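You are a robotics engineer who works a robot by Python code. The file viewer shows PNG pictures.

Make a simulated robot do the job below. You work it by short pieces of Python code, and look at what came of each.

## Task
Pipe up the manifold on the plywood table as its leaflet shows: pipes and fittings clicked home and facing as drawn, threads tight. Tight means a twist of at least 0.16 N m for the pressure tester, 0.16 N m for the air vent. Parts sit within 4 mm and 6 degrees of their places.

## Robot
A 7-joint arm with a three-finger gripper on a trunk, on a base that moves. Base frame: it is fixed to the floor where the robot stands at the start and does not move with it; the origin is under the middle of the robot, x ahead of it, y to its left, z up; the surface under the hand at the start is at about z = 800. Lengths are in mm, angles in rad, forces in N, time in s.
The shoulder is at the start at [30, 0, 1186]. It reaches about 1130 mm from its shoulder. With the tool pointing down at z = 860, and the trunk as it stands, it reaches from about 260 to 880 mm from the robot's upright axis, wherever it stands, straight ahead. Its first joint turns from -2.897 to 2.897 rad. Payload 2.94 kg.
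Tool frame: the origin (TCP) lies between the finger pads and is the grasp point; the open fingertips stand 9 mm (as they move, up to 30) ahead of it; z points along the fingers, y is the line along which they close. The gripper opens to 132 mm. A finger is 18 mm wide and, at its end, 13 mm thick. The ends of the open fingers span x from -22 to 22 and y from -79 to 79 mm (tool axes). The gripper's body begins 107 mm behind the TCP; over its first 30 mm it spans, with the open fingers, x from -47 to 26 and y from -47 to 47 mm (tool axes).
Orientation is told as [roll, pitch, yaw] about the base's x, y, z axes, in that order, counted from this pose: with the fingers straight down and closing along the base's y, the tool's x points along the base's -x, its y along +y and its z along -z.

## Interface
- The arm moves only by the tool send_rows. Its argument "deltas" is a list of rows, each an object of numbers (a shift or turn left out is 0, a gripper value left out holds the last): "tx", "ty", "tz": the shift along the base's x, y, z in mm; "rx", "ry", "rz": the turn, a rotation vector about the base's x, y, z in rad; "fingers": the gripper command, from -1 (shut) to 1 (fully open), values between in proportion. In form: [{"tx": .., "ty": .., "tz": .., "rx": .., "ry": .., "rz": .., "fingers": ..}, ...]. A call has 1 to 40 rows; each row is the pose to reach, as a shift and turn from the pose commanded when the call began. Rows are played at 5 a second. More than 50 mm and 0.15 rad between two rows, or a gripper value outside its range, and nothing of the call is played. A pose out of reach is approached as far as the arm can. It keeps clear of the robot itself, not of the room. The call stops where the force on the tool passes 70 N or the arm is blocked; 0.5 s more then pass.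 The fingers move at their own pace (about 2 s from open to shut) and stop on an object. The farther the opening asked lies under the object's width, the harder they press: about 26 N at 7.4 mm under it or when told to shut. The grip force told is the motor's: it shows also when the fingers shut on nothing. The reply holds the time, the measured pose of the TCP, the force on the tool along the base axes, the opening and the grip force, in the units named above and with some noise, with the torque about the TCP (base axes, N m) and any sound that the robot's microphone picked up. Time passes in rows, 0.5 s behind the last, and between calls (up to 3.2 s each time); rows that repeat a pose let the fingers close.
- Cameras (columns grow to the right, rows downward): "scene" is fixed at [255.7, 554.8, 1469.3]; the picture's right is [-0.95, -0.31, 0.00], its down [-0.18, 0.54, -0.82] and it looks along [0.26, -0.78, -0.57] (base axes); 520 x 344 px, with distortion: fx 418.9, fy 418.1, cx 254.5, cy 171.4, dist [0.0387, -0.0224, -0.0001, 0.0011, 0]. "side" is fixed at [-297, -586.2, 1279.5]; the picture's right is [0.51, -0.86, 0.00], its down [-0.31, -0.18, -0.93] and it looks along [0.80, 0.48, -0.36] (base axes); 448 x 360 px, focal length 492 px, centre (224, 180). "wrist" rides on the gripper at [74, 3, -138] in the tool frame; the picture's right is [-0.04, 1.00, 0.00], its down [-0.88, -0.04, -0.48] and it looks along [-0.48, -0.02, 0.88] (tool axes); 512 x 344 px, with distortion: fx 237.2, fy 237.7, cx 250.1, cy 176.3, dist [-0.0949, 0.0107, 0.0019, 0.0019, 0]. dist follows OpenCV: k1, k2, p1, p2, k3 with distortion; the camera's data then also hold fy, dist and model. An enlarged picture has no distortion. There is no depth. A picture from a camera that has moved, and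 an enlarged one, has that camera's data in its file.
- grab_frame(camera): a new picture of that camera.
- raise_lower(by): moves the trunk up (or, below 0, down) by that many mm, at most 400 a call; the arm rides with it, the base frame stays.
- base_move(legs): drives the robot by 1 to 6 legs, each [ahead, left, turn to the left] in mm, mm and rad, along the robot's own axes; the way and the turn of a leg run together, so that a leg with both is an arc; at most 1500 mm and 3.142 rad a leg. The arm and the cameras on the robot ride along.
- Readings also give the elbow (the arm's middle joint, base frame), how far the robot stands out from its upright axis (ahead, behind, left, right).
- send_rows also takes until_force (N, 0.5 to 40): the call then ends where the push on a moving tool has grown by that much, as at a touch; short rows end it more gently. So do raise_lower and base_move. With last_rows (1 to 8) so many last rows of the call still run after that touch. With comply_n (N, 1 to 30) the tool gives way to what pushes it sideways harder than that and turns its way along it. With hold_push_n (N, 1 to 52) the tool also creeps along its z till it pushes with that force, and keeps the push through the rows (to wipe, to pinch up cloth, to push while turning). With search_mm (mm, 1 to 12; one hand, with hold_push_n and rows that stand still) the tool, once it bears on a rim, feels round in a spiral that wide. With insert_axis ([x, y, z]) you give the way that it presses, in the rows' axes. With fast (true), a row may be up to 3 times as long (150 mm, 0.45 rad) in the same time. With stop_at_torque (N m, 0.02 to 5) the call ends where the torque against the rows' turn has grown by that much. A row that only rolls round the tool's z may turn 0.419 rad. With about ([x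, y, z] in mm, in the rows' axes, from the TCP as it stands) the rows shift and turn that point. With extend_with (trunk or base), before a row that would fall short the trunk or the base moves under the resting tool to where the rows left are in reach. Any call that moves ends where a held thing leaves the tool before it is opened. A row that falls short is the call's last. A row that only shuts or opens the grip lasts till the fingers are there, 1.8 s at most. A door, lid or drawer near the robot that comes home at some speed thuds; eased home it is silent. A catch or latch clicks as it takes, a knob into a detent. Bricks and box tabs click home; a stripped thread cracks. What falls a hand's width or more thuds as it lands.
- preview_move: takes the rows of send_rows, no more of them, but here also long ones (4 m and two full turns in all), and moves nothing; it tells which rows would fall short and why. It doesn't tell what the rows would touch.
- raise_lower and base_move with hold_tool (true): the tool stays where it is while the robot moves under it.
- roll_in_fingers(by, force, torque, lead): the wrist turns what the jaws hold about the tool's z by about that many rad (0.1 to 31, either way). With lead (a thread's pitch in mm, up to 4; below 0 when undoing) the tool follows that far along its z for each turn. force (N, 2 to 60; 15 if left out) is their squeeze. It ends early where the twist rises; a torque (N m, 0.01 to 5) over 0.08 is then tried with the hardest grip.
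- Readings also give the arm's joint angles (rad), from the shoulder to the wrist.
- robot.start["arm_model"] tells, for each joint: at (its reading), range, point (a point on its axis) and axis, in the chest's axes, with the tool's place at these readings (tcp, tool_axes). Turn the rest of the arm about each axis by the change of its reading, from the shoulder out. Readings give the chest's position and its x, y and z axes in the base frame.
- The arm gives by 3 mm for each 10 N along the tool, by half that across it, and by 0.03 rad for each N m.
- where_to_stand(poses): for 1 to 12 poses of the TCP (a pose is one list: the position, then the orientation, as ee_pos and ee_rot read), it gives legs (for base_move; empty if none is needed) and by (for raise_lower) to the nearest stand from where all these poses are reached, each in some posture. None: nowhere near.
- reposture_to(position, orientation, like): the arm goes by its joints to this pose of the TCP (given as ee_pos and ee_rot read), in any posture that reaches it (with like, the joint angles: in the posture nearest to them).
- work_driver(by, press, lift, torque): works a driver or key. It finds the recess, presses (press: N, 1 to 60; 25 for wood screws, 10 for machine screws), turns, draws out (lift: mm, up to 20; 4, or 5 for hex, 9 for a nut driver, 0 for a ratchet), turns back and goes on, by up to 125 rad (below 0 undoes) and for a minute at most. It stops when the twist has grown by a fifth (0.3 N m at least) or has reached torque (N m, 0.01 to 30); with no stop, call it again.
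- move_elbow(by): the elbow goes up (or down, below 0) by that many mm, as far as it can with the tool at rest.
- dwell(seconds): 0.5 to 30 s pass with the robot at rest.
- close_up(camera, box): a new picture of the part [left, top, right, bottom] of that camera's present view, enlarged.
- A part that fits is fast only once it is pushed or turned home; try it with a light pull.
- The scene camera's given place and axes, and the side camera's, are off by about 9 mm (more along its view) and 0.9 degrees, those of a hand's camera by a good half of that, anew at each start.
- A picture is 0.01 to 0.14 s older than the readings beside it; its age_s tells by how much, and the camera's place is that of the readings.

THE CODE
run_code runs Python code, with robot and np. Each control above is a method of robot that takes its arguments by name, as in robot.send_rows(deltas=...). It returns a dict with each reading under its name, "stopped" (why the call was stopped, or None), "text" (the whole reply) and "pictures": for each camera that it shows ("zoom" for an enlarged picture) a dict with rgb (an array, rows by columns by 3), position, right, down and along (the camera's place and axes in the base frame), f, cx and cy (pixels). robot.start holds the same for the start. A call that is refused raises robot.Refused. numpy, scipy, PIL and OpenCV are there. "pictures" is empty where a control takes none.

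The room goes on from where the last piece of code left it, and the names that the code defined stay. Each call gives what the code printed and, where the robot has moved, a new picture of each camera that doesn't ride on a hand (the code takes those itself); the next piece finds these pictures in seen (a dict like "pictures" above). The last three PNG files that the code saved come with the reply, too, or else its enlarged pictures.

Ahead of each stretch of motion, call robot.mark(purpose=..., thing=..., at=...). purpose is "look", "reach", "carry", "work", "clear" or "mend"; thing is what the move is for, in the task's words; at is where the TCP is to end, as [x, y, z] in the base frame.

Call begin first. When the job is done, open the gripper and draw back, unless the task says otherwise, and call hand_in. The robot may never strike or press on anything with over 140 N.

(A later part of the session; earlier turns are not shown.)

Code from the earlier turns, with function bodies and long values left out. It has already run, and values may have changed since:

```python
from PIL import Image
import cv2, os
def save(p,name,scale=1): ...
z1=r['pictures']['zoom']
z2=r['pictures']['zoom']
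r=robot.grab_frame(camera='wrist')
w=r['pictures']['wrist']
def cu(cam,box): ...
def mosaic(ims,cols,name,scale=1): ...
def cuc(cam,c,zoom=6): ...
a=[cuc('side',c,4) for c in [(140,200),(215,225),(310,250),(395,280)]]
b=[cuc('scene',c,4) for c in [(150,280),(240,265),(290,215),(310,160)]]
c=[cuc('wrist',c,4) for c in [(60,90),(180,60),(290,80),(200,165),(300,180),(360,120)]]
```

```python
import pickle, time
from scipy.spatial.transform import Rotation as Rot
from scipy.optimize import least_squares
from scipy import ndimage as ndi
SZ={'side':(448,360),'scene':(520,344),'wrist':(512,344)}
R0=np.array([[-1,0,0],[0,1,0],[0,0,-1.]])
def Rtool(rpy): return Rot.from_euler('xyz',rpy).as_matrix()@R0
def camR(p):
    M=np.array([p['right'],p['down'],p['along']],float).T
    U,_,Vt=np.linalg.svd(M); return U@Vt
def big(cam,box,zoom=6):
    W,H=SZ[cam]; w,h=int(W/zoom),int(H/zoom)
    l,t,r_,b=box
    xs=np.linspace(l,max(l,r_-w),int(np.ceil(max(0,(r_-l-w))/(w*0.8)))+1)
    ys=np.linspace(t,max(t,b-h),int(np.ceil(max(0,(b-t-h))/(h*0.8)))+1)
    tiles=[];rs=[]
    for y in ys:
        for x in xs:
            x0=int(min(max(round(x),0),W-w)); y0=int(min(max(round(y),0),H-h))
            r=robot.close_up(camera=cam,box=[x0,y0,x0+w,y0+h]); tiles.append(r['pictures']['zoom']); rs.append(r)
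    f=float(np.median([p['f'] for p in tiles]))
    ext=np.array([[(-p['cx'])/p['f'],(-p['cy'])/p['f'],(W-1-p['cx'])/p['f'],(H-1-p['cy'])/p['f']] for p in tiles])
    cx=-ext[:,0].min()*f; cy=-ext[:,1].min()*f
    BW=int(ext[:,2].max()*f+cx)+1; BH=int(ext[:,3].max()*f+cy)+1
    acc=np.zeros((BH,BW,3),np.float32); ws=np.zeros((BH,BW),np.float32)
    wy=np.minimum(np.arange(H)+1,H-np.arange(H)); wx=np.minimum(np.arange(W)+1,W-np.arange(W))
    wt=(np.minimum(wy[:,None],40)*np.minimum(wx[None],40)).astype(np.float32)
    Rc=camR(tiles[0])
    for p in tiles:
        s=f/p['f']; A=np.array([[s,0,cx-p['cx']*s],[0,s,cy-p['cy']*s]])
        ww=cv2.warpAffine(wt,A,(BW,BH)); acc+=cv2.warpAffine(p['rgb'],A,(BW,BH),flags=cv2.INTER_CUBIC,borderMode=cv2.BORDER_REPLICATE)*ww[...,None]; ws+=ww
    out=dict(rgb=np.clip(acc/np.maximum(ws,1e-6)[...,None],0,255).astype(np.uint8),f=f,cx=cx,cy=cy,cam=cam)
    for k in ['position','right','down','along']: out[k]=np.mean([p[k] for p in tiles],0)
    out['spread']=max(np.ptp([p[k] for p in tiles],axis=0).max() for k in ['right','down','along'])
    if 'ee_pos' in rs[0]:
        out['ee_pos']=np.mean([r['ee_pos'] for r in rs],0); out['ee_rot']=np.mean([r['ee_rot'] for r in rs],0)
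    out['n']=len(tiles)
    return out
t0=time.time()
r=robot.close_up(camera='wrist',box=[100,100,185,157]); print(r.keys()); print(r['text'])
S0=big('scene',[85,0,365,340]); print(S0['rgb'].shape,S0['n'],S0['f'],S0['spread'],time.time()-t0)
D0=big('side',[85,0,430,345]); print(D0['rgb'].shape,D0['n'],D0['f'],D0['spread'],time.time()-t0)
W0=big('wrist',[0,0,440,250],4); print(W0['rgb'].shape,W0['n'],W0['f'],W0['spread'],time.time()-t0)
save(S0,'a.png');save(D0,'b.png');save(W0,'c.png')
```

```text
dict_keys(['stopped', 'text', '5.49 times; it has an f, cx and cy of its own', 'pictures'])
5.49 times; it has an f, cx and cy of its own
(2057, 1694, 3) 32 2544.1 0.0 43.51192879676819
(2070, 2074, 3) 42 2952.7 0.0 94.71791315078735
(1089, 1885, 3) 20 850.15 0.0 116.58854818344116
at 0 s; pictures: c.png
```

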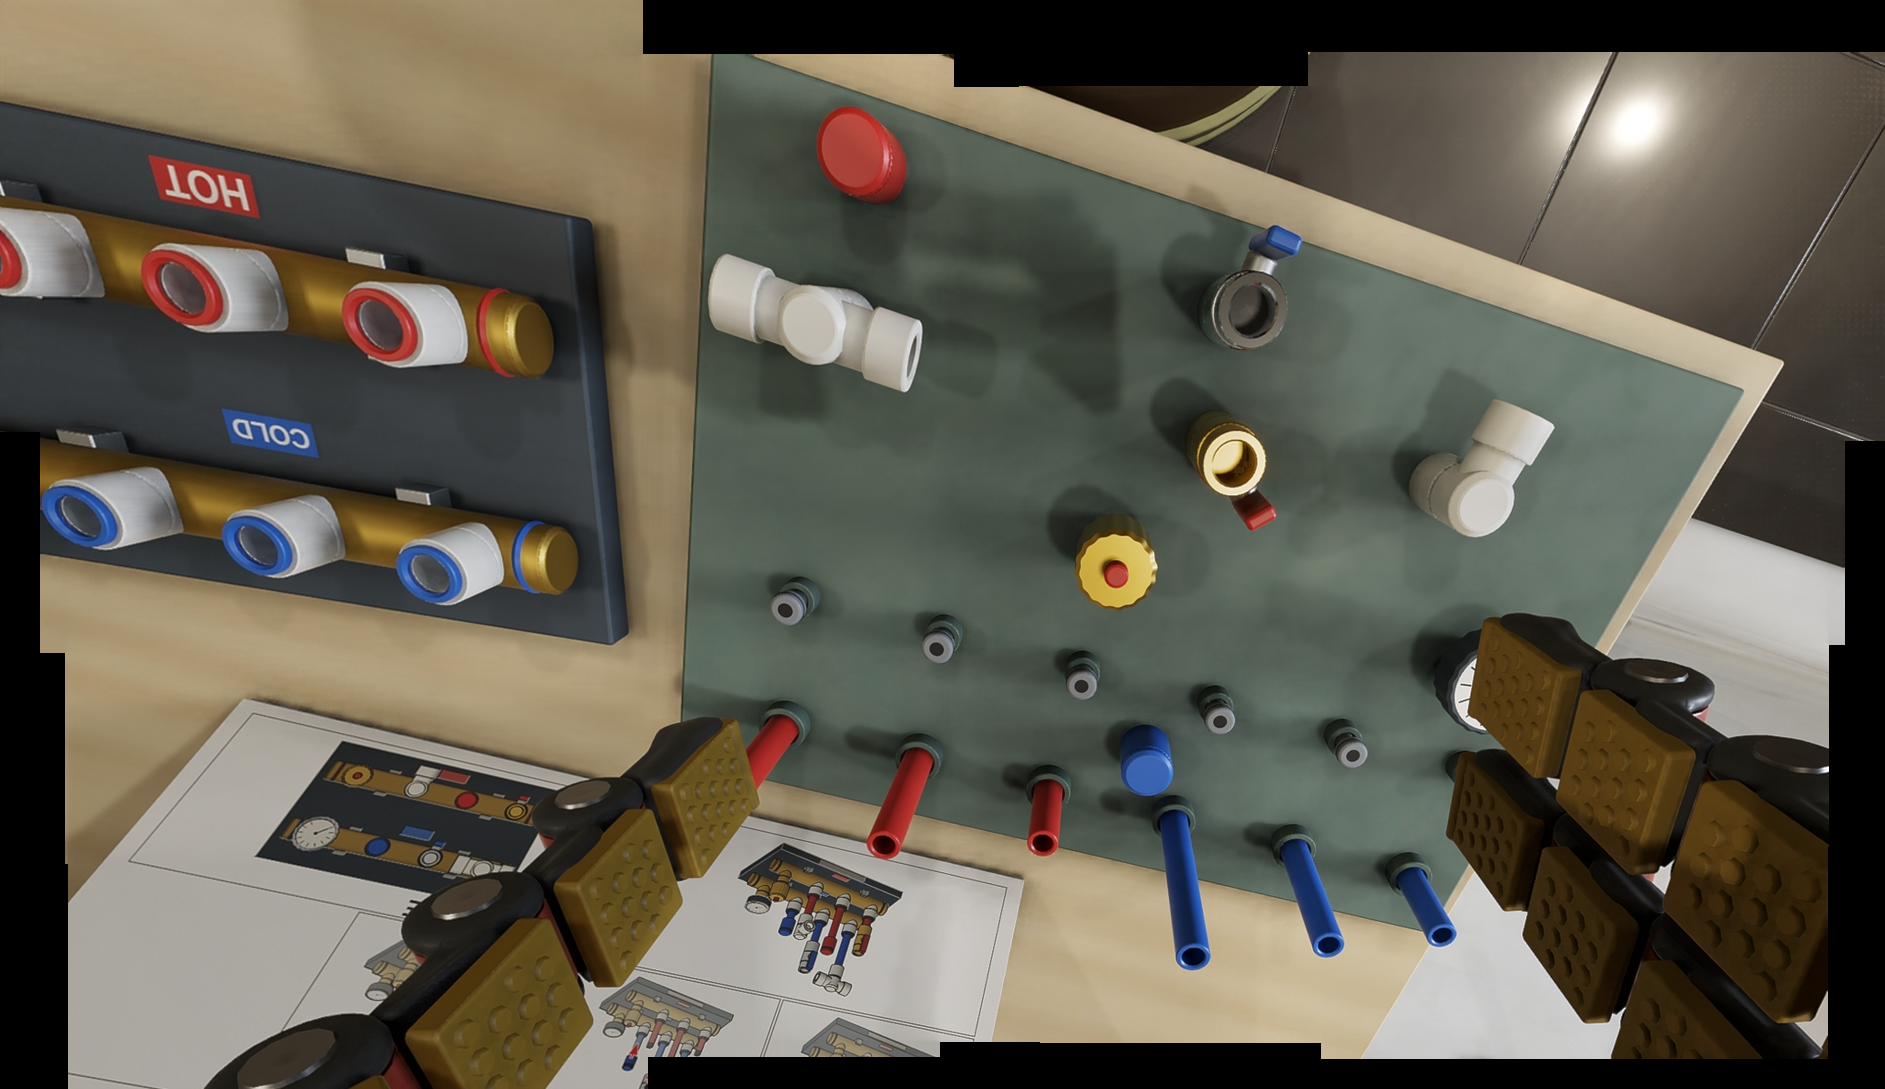

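View /workdir/runs/start0/a.png

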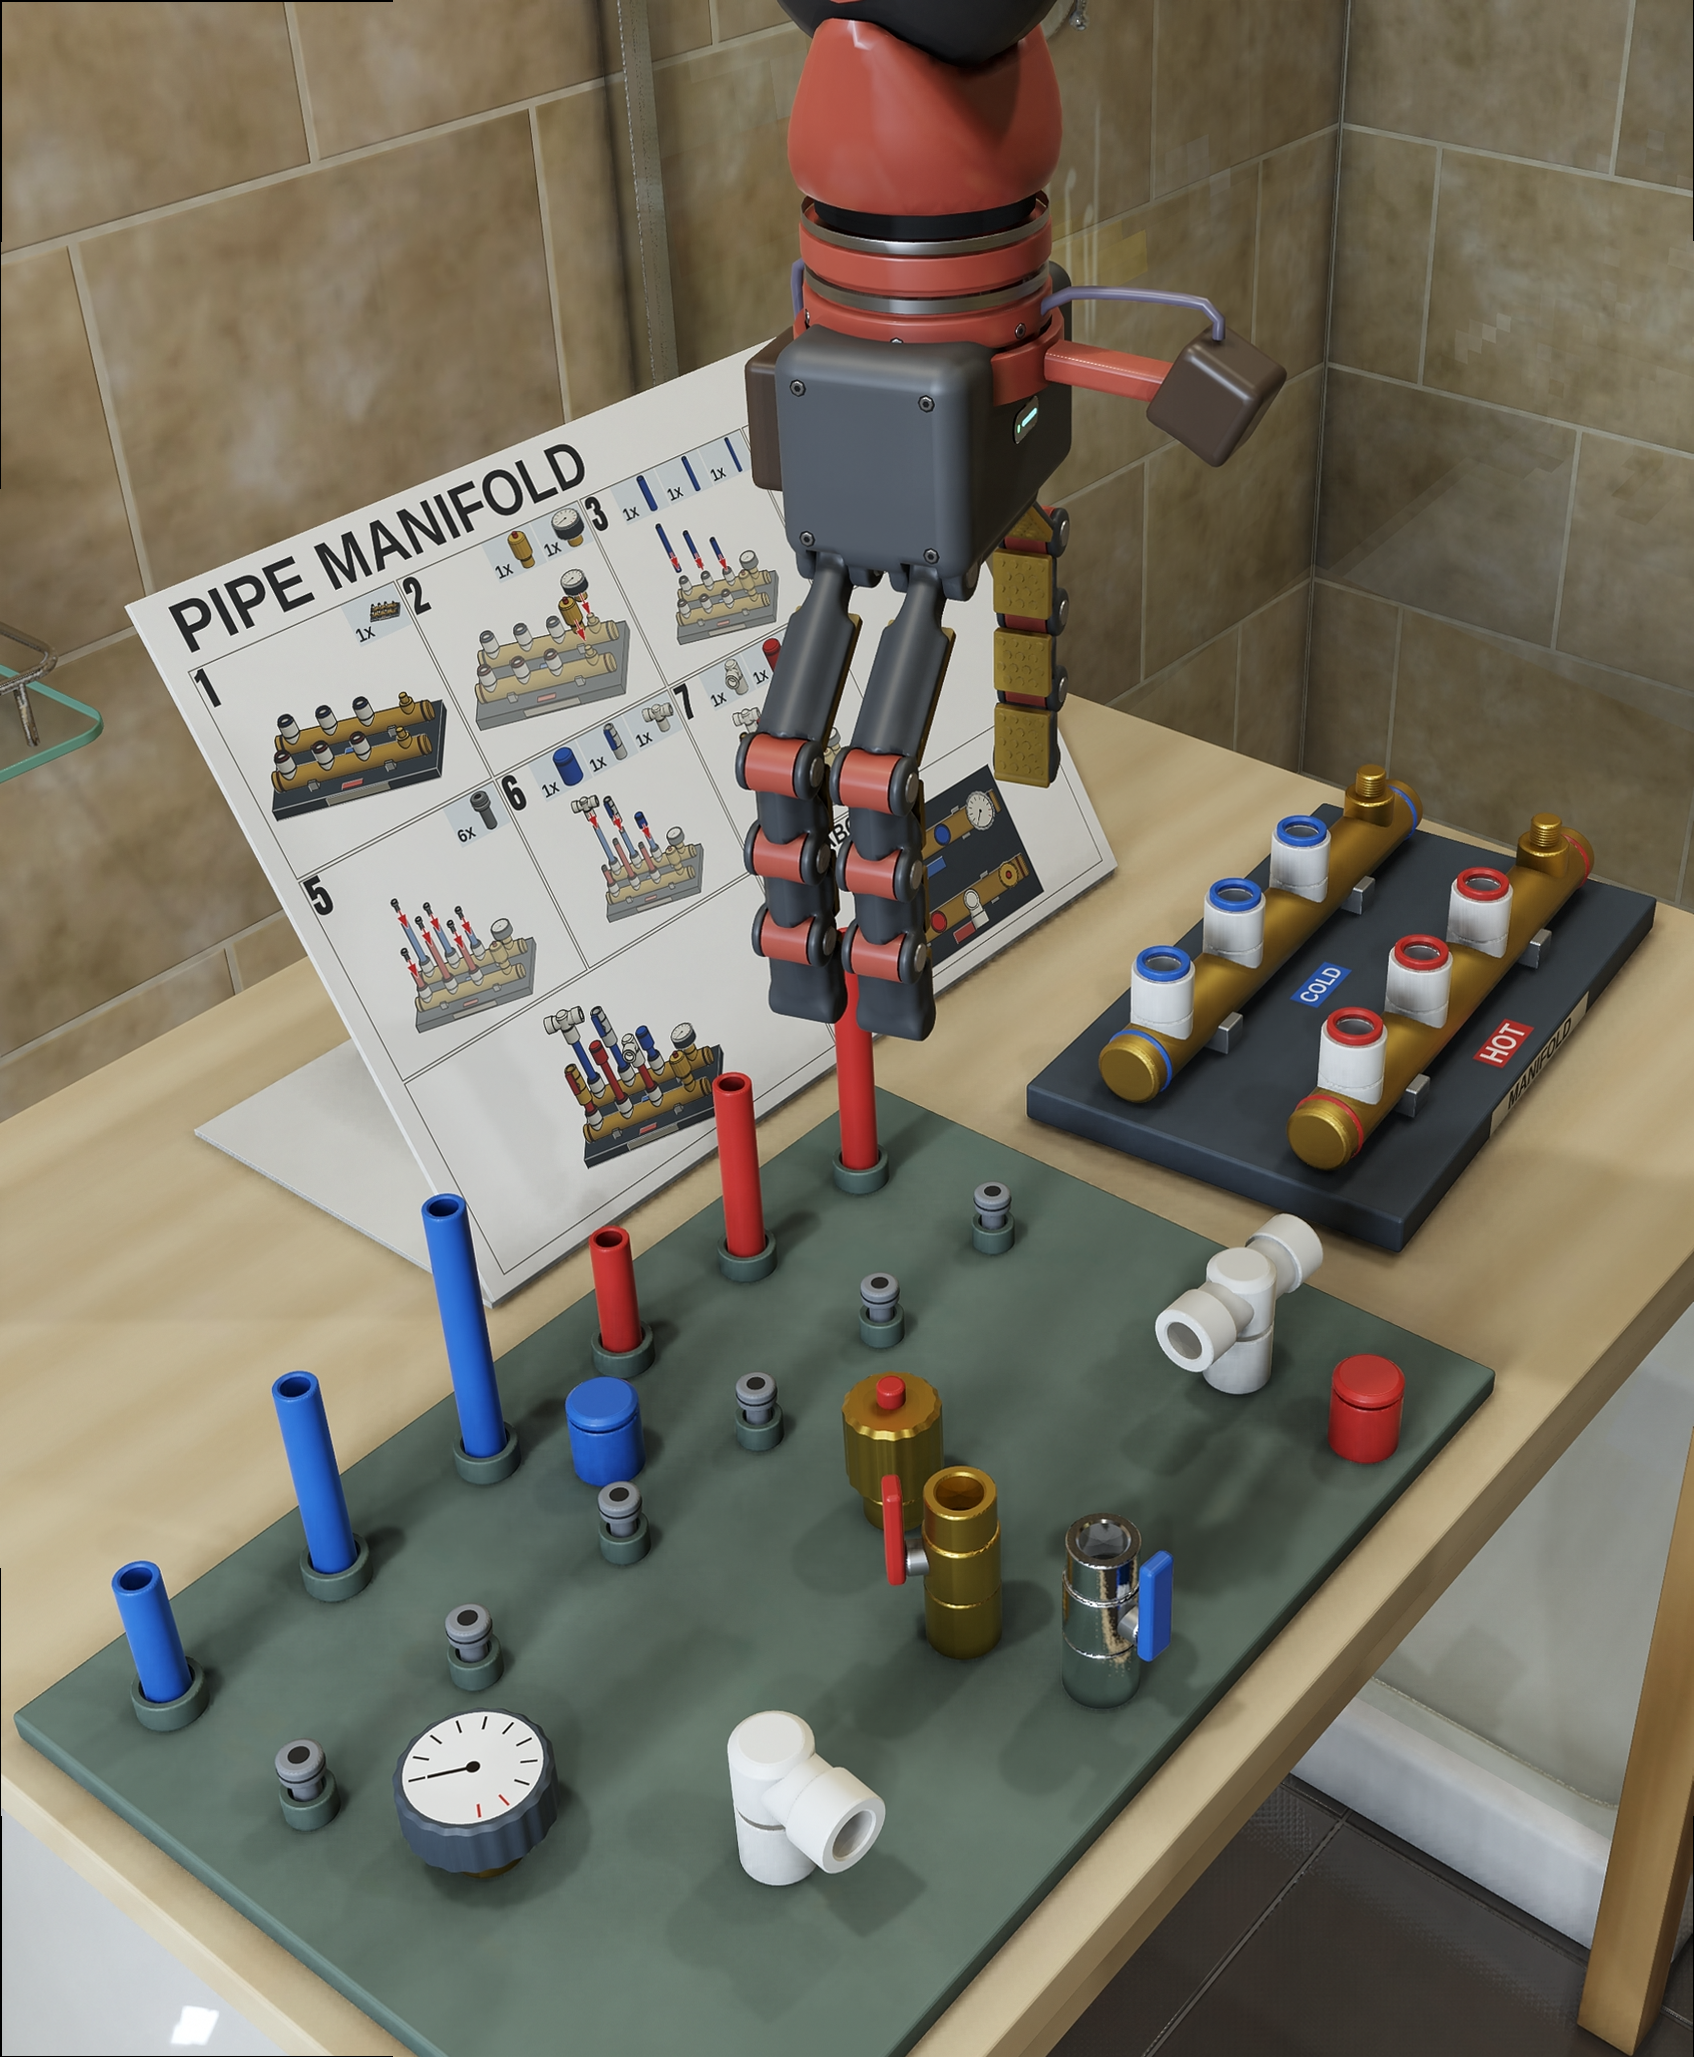

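View /workdir/runs/start0/b.png

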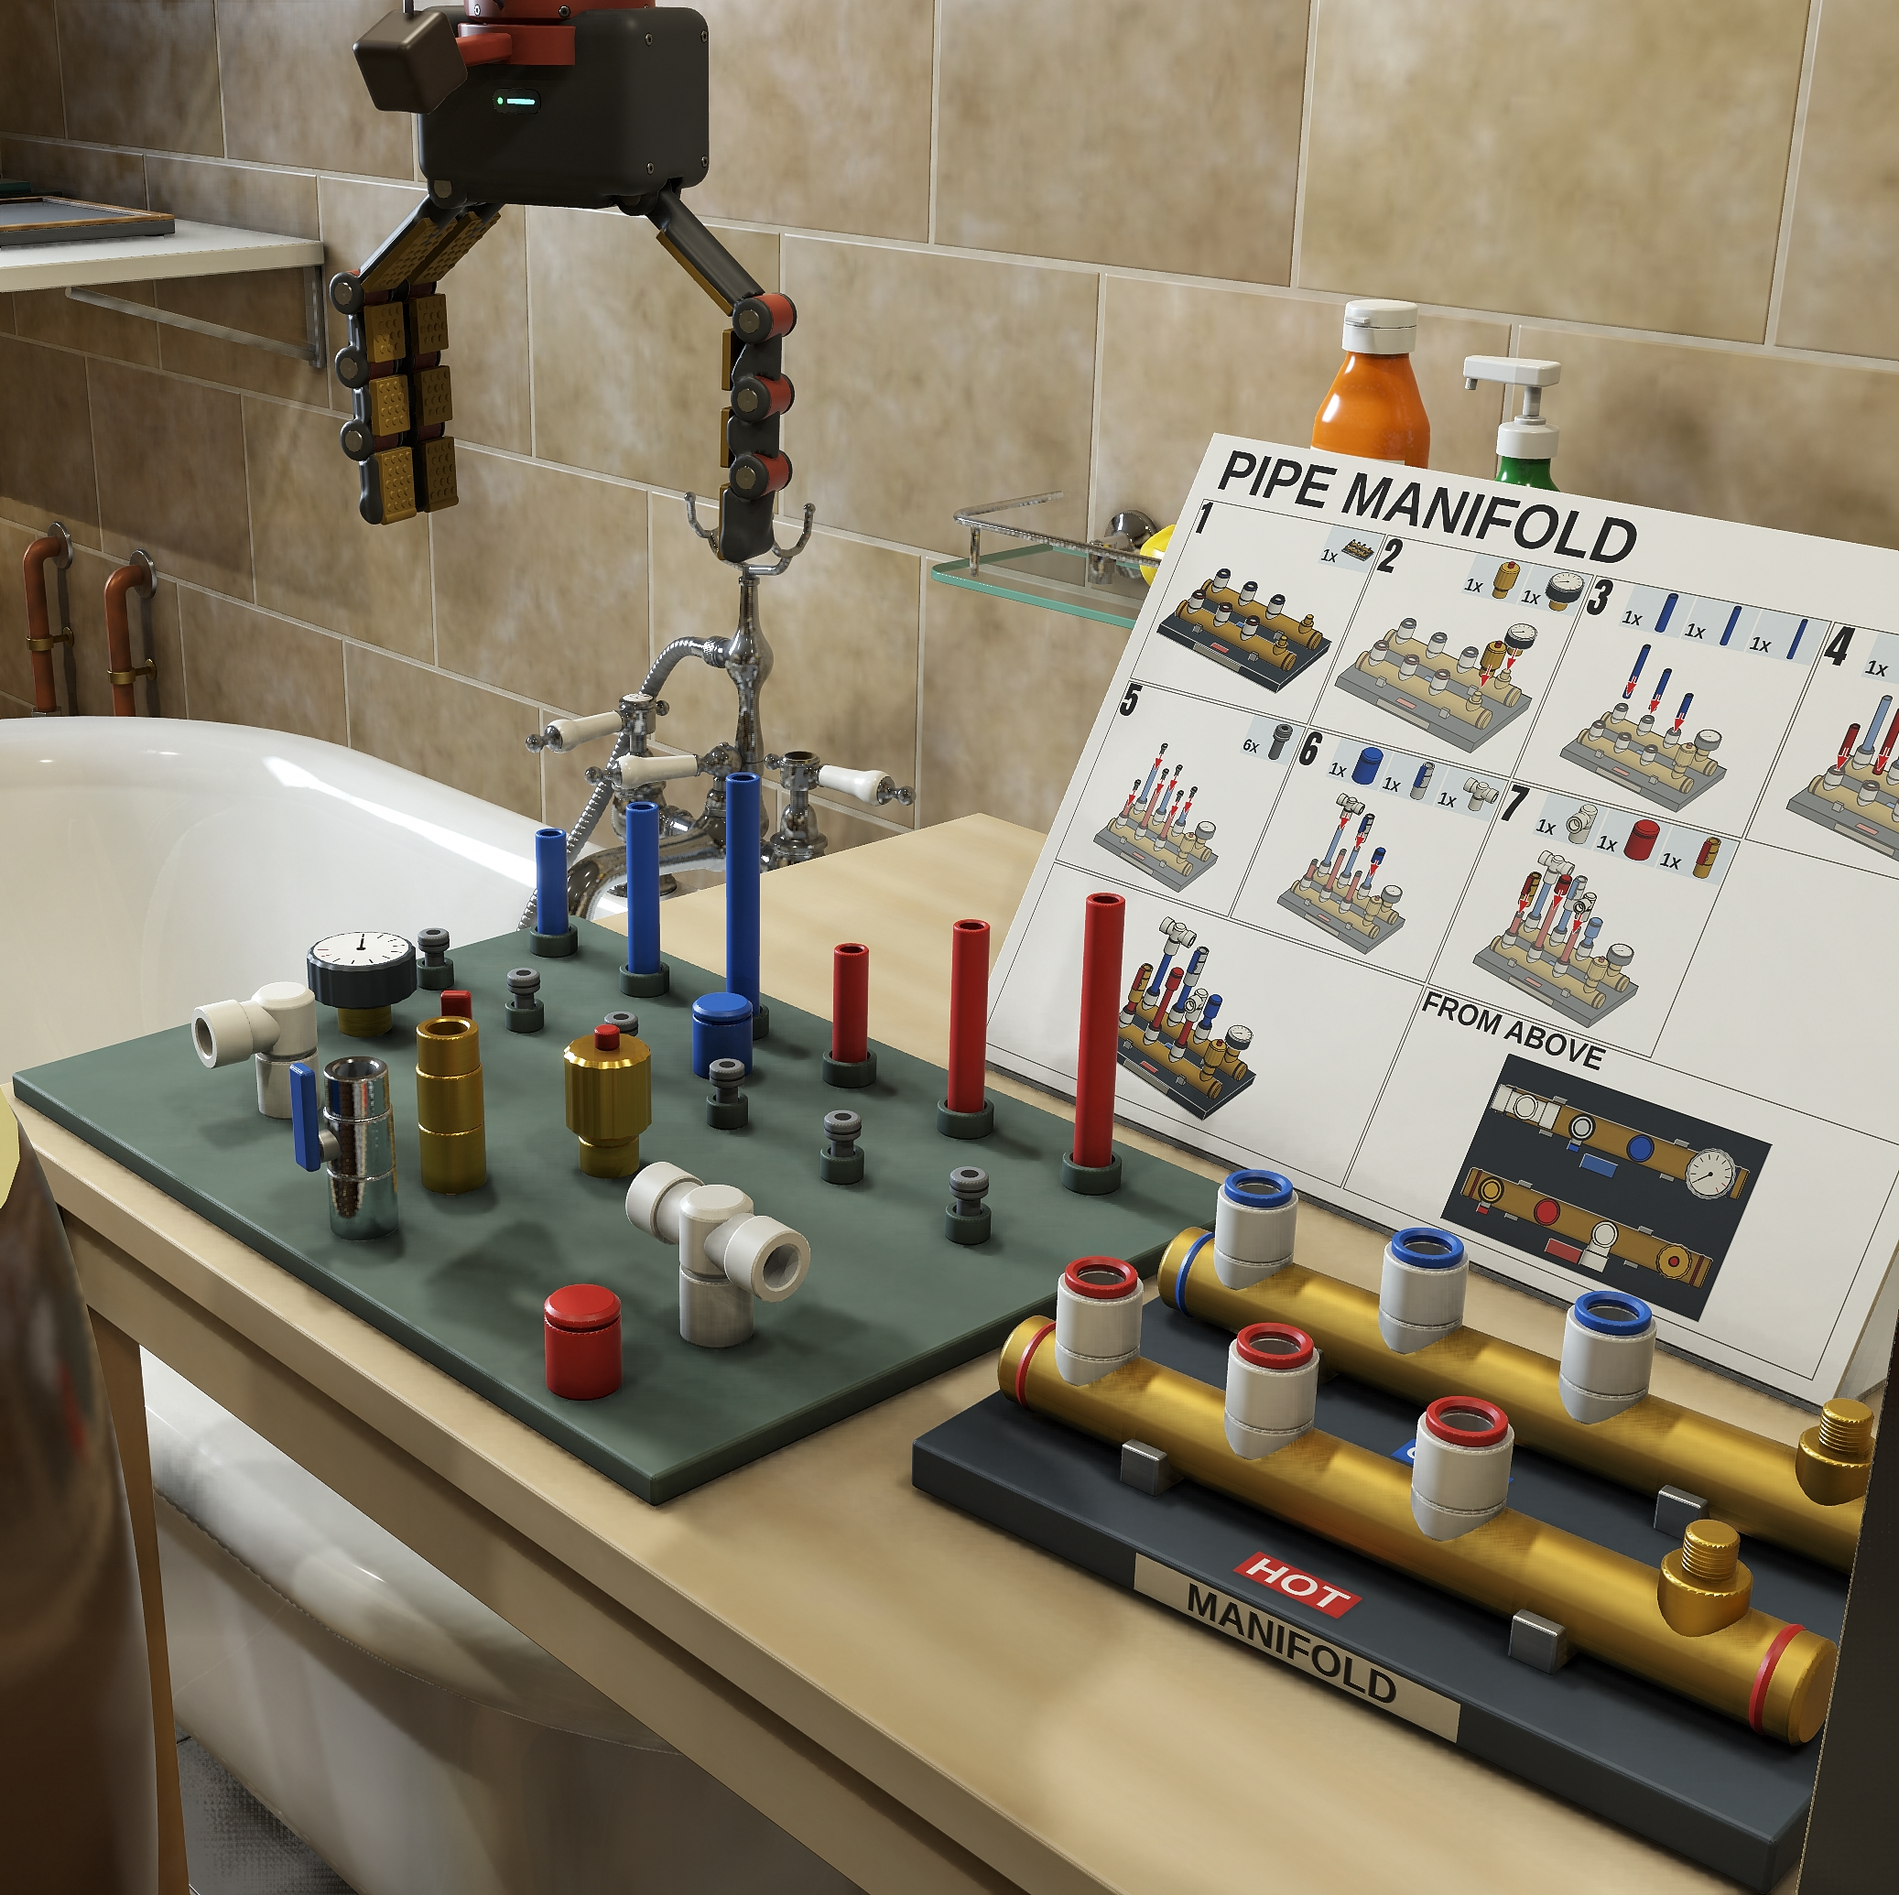

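```python
for i in range(3):
    r=robot.grab_frame(camera='wrist'); p=r['pictures']['wrist']; print(r['text'][:300], p['position'],p['right'],p['along'])
print(W0['position'],W0['right'],W0['along'])
k=2074/1932
oS=dict(Bs=(135,1578),Bm=(295,1387),Bl=(443,1207),Rs=(610,1239),Rm=(733,1083),I1=(992,1190),I2=(879,1282),I3=(756,1383),I4=(619,1493),I5=(468,1617),I6=(300,1754),gauge=(472,1767),vent=(891,1385),brass=(960,1490),chrome=(1102,1538),elbow=(770,1736),tee=(1241,1266),rcap=(1367,1376),bcap=(602,1398),C1=(1163,961),C2=(1235,892),C3=(1301,828),H1=(1355,1024),H2=(1421,950),H3=(1484,882),CS=(1371,772),HS=(1546,821))
oD=dict(Bs=(560,847),Bm=(653,820),Bl=(755,791),Rs=(866,965),Rm=(988,941),Rl=(1125,915),I1=(986,1193),I2=(857,1135),I3=(739,1082),I4=(632,1034),I5=(532,989),I6=(441,948),gauge=(367,964),vent=(617,1047),brass=(455,1045),chrome=(361,1085),elbow=(289,1008),tee=(727,1217),rcap=(592,1321),bcap=(735,1020),C1=(1280,1203),C2=(1452,1263),C3=(1641,1330),H1=(1121,1293),H2=(1297,1362),H3=(1492,1439),CS=(1880,1437),HS=(1742,1559))
oD={n:(v[0]*k,v[1]*k) for n,v in oD.items()}
oW=dict(Bs=(1441,935),Bm=(1328,944),Bl=(1193,956),Rs=(1043,843),Rm=(884,845),I1=(785,609),I2=(936,649),I3=(1081,685),I4=(1220,721),I5=(1352,754),vent=(1116,575),brass=(1233,462),chrome=(1254,305),elbow=(1483,505),tee=(810,325),rcap=(851,150),bcap=(1147,772),C1=(429,573),C2=(256,543),C3=(79,512),H1=(378,323),H2=(180,287))
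CAL={c:np.zeros(6) for c in SZ}   # correction in camera axes: shift, rotvec
def pose(p,cal=None):
    c=(cal or CAL)[p['cam']]
    if '_R' not in p: p['_R']=camR(p)
    R=p['_R']
    return np.array(p['position'])+R@c[:3], R@Rot.from_rotvec(c[3:]).as_matrix()
def proj(p,X,cal=None):
    t,R=pose(p,cal); q=(np.asarray(X,float)-t)@R
    return np.stack([q[...,0]/q[...,2]*p['f']+p['cx'],q[...,1]/q[...,2]*p['f']+p['cy']],-1)
def ray(p,uv,cal=None):
    t,R=pose(p,cal); d=R@np.array([(uv[0]-p['cx'])/p['f'],(uv[1]-p['cy'])/p['f'],1]); return t,d/np.linalg.norm(d)
def onz(p,uv,z):
    t,d=ray(p,uv); return t+d*(z-t[2])/d[2]
def tri(obs):
    A=np.zeros((3,3));b=np.zeros(3)
    for p,uv in obs:
        t,d=ray(p,uv); M=np.eye(3)-np.outer(d,d); A+=M;b+=M@t
    return np.linalg.solve(A,b)
views=[(S0,oS),(D0,oD),(W0,oW)]
names=[n for n in oD if n!='Rl']
P={n:tri([(p,o[n]) for p,o in views if n in o]) for n in names}
def unpack(x):
    cal={c:x[6*i:6*i+6] for i,c in enumerate(['scene','side','wrist'])}
    return cal,{n:x[18+3*i:21+3*i] for i,n in enumerate(names)}
def res(x):
    cal,Q=unpack(x); out=[]
    for p,o in views:
        ns=[n for n in o if n in Q]
        out.append(((proj(p,np.array([Q[n] for n in ns]),cal)-np.array([o[n] for n in ns]))/1.0).ravel())
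    for c,s in [('scene',1),('side',1),('wrist',.55)]:
        out.append(cal[c]/(s*np.array([5,5,8,.009,.009,.009])))
    for g in [['I1','I2','I3','I4','I5','I6'],['C1','C2','C3','H1','H2','H3'],['Bs','Rs'],['Bm','Rm'],['rcap','bcap'],['CS','HS']]:
        z=np.array([Q[n][2] for n in g]); out.append((z-z.mean())/0.2)
    return np.concatenate(out)
x0=np.concatenate([np.zeros(18)]+[P[n] for n in names])
s=least_squares(res,x0,x_scale='jac'); cal,P=unpack(s.x); CAL.update(cal)
np.set_printoptions(precision=3,suppress=True,linewidth=160)
print(CAL, np.sqrt(np.mean(s.fun**2)))
for n in names: print(n,P[n].round(1),[ (proj(p,P[n])-o[n]).round(1) for p,o in views if n in o])
```

```text
taken [ 422.6  -41.4 1217.7] [ 4.350e-02  9.991e-01 -4.000e-04] [ 0.4745 -0.0211 -0.8801]
taken [ 422.6  -41.4 1217.7] [ 4.350e-02  9.991e-01 -4.000e-04] [ 0.4745 -0.0211 -0.8801]
taken [ 422.6  -41.4 1217.7] [ 4.350e-02  9.991e-01 -4.000e-04] [ 0.4745 -0.0211 -0.8801]
[ 422.6  -41.4 1217.7] [ 4.350e-02  9.991e-01 -4.000e-04] [ 0.4745 -0.0211 -0.8801]
{'side': array([-0.995,  4.04 ,  0.612, -0.006,  0.006, -0.001]), 'scene': array([-0.039, -5.72 , -0.098, -0.002, -0.019, -0.003]), 'wrist': array([ 0.864, -0.022,  0.716, -0.003, -0.004,  0.001])} 0.5379038867876128
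Bs [709.8 119.7 876.6] [array([ 0.3, -0.2]), array([0.3, 0.5]), array([0.9, 0.5])]
Bm [687.7  53.6 906.4] [array([ 0.1, -0.5]), array([-0.2,  0.4]), array([0.4, 0.4])]
Bl [666.2 -12.5 936.2] [array([0.2, 0.6]), array([ 0.4, -0.6]), array([-0., -0.])]
Rs [644.5 -78.7 876.6] [array([-0.9, -0.6]), array([-0.3,  0.2]), array([-0.4, -1.1])]
Rm [ 622.9 -144.8  906.5] [array([-1.1,  0.3]), array([ 0.2, -0.4]), array([-0.7, -1.5])]
I1 [ 535.3 -189.4  843.3] [array([0. , 0.5]), array([ 0.5, -0.5]), array([ 0. , -0.4])]
I2 [ 557.1 -123.3  843.3] [array([-0.2,  0.1]), array([ 0.7, -0.4]), array([ 0.4, -1. ])]
I3 [578.3 -57.2 843.3] [array([-0.2, -0. ]), array([0.3, 0.1]), array([ 0.3, -0.4])]
I4 [600.2   8.7 843.3] [array([-0. ,  0.4]), array([ 0.1, -0.4]), array([-0.4, -0.2])]
I5 [621.5  74.9 843.3] [array([ 0.4, -0.3]), array([0.2, 0.4]), array([0.9, 0.5])]
I6 [643.1 140.9 843.3] [array([-0.2, -0.4]), array([-0.4,  0.4])]
gauge [583.9 136.1 855.3] [array([-0.2, -0.4]), array([-0.4,  0.4])]
vent [517.3 -39.2 876.3] [array([-0.3,  0.2]), array([ 0.1, -0.3]), array([-0.3, -0.4])]
brass [474.9   6.  882.7] [array([0.1, 0.7]), array([ 0.5, -0.7]), array([-0.2, -0.3])]
chrome [424.5  11.6 883.3] [array([1.8, 0.5]), array([-0.7, -0.5]), array([-0.4,  2. ])]
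elbow [497.8 107.1 869.7] [array([0. , 0.2]), array([-0.4, -0.3]), array([-0.6,  0.1])]
tee [ 422.6 -146.3  869.4] [array([-0.7, -0.1]), array([ 0.5, -0.1]), array([ 0.3, -0.9])]
rcap [ 369.2 -126.6  848.5] [array([ 0.2, -0.8]), array([0.6, 0.3]), array([ 1.1, -0.3])]
bcap [624.3 -27.3 848.5] [array([0.2, 0.2]), array([-0.2,  0.1]), array([-0.2,  0.6])]
C1 [ 502.7 -312.9  882.2] [array([-0.5, -0. ]), array([-0.2,  0.3]), array([-0.2, -0.1])]
C2 [ 488.3 -375.9  882.2] [array([ 0.3, -0.2]), array([-0.3,  0.6]), array([0. , 0.6])]
C3 [ 473.9 -438.9  882.1] [array([1.3, 0.3]), array([-0.6, -0. ]), array([-0.6,  1.6])]
H1 [ 415.4 -293.5  882.2] [array([-0.6, -0.7]), array([-0.7,  0.6]), array([-0.4,  0.2])]
H2 [ 401.4 -356.4  882.2] [array([-0.2, -0.8]), array([0. , 0.2]), array([ 0.4, -0.4])]
H3 [ 386.6 -419.3  882.2] [array([-0.3, -0.7]), array([-0.3,  0.4])]
CS [ 457.7 -511.8  875.1] [array([0.9, 1. ]), array([ 0.4, -1.1])]
HS [ 371.  -491.9  875.3] [array([-0.3,  0.5]), array([0.1, 0.3])]
at 0 s; pictures: none, as the robot has not moved
```

```python
a=cu('scene',[260,0,520,344]); a['cam']='scene'; save(a,'a.png',2.5)
b=cu('side',[0,0,448,360]); b['cam']='side'; save(b,'b.png',2.5)
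print(a['f'],a['cx'],a['cy'],a['rgb'].shape)
SA,SB=a,b
```

```text
423.9 253.8 172.6 (347, 520, 3)
at 0 s; pictures: a.png, b.png
```

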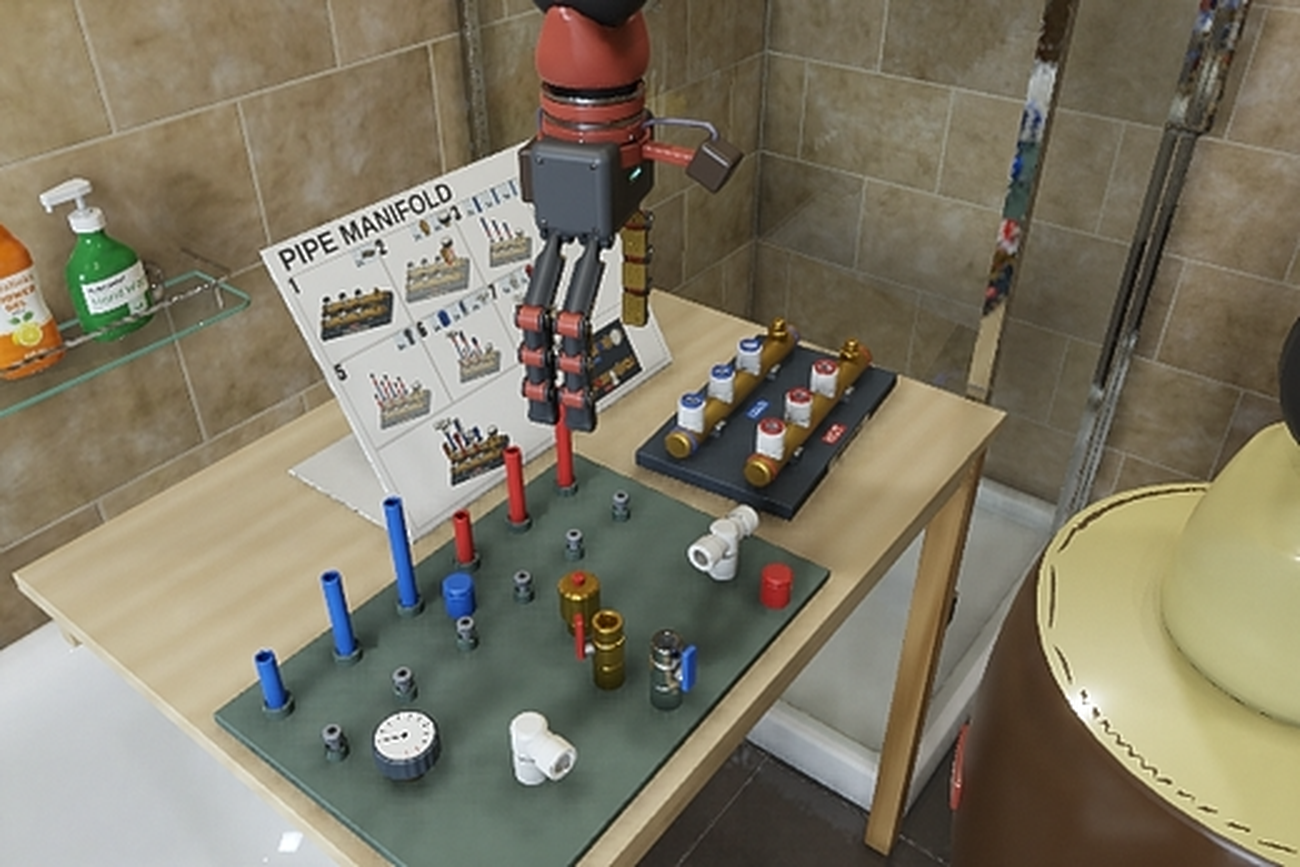

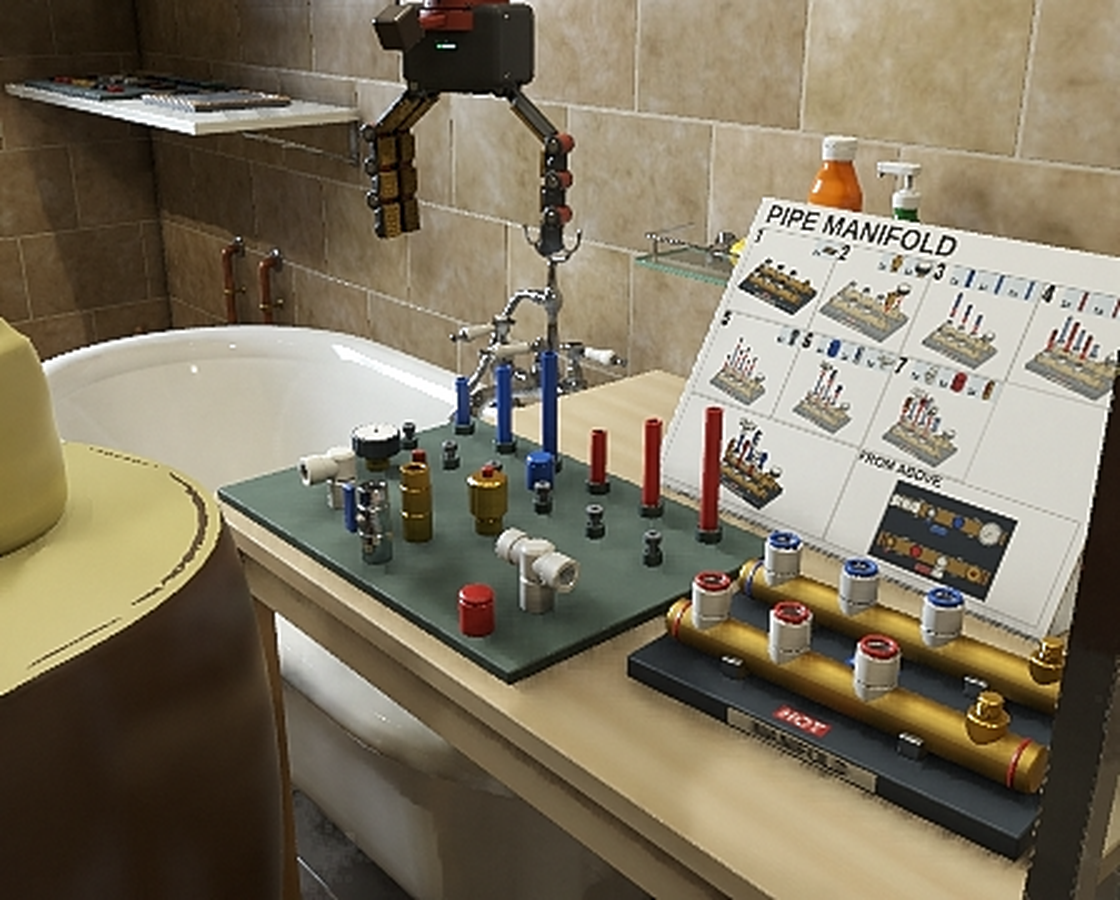

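```python
def vert_int(o1,o2):
    t1,d1=ray(*o1);t2,d2=ray(*o2)
    s=np.linalg.solve(np.array([d1[:2],-d2[:2]]).T,(t2-t1)[:2]); return t1+d1*s[0],t2+d2*s[1]
print('post',vert_int((SA,(1030/2.5,100/2.5)),(SB,(1060/2.5,650/2.5))),vert_int((SA,(990/2.5,300/2.5)),(SB,(1030/2.5,880/2.5))))
for nm,uv in dict(tcorner=(1005,413),tback=(655,290),tleft=(15,572)).items(): print(nm,onz(SA,np.array(uv)/2.5,808))
t,d=ray(SA,(475/2.5,100/2.5)); print('wall post dir',[ (t+d*(x-t[0])/d[0]).round() for x in (800,900,1000)])
print('leaflet TL',tri([(S0,(127,605)),(D0,(1235*k,441*k))]),'BL',tri([(S0,(495,1302)),(W0,(1024,879))]),'BR',tri([(S0,(1117,866)),(W0,(246,699))]))
print('mat corners',tri([(S0,(1493,1375)),(D0,(665*k,1503*k))]),tri([(D0,(15*k,1092*k)),(W0,(1743,389))]))
print('base corner',tri([(S0,(1401,1219)),(D0,(930*k,1465*k)),(W0,(572,218))]))
t,d=ray(D0,(1125*k,915*k)); P['Rl']=onz(D0,(1125*k,915*k),936.2); print(P['Rl'])
# finger pad corners
Tp=np.array(robot.start['ee_pos']); TR=Rtool(robot.start['ee_rot'])
for nm,o in dict(thumb_tip_cam=[(S0,(1049,786)),(W0,(735,719))],thumb_tip_far=[(S0,(996,779)),(W0,(759,798))],f1_tip_cam=[(D0,(390*k,531*k)),(W0,(1485,620))],f1_tip_in=[(D0,(424*k,526*k)),(W0,(1469,705))],f2_tip_far=[(D0,(467*k,515*k)),(W0,(1448,822))]).items():
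    X=tri(o); print(nm,((X-Tp)@TR).round(1),[ (proj(p,X)-uv).round(1) for p,uv in o])
```

```text
post (array([ 235.67 , -537.09 , 1143.898]), array([ 235.67 , -537.09 ,  989.768])) (array([ 234.171, -541.58 ,  924.731]), array([ 234.171, -541.58 ,  863.515]))
tcorner [ 194.733 -505.517  808.   ]
tback [ 657.399 -661.707  808.   ]
tleft [1043.25    56.095  808.   ]
wall post dir [array([ 800., -470., 1109.]), array([ 900., -659., 1042.]), array([1000., -847.,  975.])]
leaflet TL [ 853.794 -146.308 1068.725] BL [712.806 -98.952 810.116] BR [ 581.548 -499.171  806.688]
mat corners [ 330.689 -178.474  815.387] [465.301 232.8   817.168]
base corner [ 381.659 -246.     824.238]
[ 599.861 -211.661  936.2  ]
thumb_tip_cam [ 13.3 -65.5   1.4] [array([-1.2, -0.5]), array([-0.4, -2.2])]
thumb_tip_far [ -4.  -65.6   2.2] [array([0.1, 0.1]), array([0. , 0.2])]
f1_tip_cam [24.4 66.1  4.1] [array([1. , 0.1]), array([ 1.9, -1.1])]
f1_tip_in [ 7.5 65.3  5. ] [array([-2.5, -0.2]), array([-4.3,  2.5])]
f2_tip_far [-17.9  65.2   5.4] [array([-3.4,  0.2]), array([-5.2,  3.3])]
at 0 s; pictures: none, as the robot has not moved
```

```python
def warp(p,O,U,V,ur,vr,s):
    us=np.arange(ur[0],ur[1],1/s); vs=np.arange(vr[1],vr[0],-1/s)
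    X=np.asarray(O,float)+us[None,:,None]*np.asarray(U,float)+vs[:,None,None]*np.asarray(V,float)
    uv=proj(p,X).astype(np.float32)
    return cv2.remap(p['rgb'],uv[...,0],uv[...,1],cv2.INTER_CUBIC)
def elev(p,c,zr,hw=25,s=8,label='',U=None):
    t,_=pose(p); d=np.array([c[0]-t[0],c[1]-t[1],0]); d/=np.linalg.norm(d)
    if U is None: U=np.array([d[1],-d[0],0])
    im=warp(p,[c[0],c[1],0],U,[0,0,1],(-hw,hw),zr,s).copy()
    H,W=im.shape[:2]; ov=im.copy()
    for z in range(int(np.ceil(zr[0]/5))*5,int(zr[1])+1,5):
        y=int(round((zr[1]-z)*s)); cv2.line(ov,(0,y),(W if z%10==0 else 14,y),(255,255,0),1)
    for u in range(-int(hw//5)*5,int(hw)+1,5):
        x=int(round((u+hw)*s)); cv2.line(ov,(x,0),(x,H if u%10==0 else 14),(0,255,255),1)
    im=cv2.addWeighted(im,.65,ov,.35,0)
    for z in range(int(np.ceil(zr[0]/10))*10,int(zr[1])+1,10):
        cv2.putText(im,str(z),(2,int((zr[1]-z)*s)-2),0,.45,(255,255,255),1,cv2.LINE_AA)
    cv2.putText(im,label,(W-90,18),0,.55,(255,0,255),2,cv2.LINE_AA)
    return im
mosaic([elev(D0,P[n],(805,895),28,7,n) for n in ['vent','gauge','brass','chrome','rcap','bcap','elbow','tee']],4,'a.png')
mosaic([elev(D0,P[n],(P[n][2]-45,P[n][2]+8),17,12,n) for n in ['I1','I2','Rs','H1','HS','CS']]+[elev(D0,P['Rs'],(805,858),17,12,'Rs'),elev(S0,P['I6'],(800,853),17,12,'I6')],4,'b.png')
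for a,b in [((0,253),(600,85)),((0,1062),(280,915))]:
    A=onz(S0,a,1000);B=onz(S0,b,1000); print(np.degrees(np.arctan2(*(B-A)[[1,0]])))
```

```text
-111.11787221536355
-109.13824982006324
at 0 s; pictures: a.png, b.png
```

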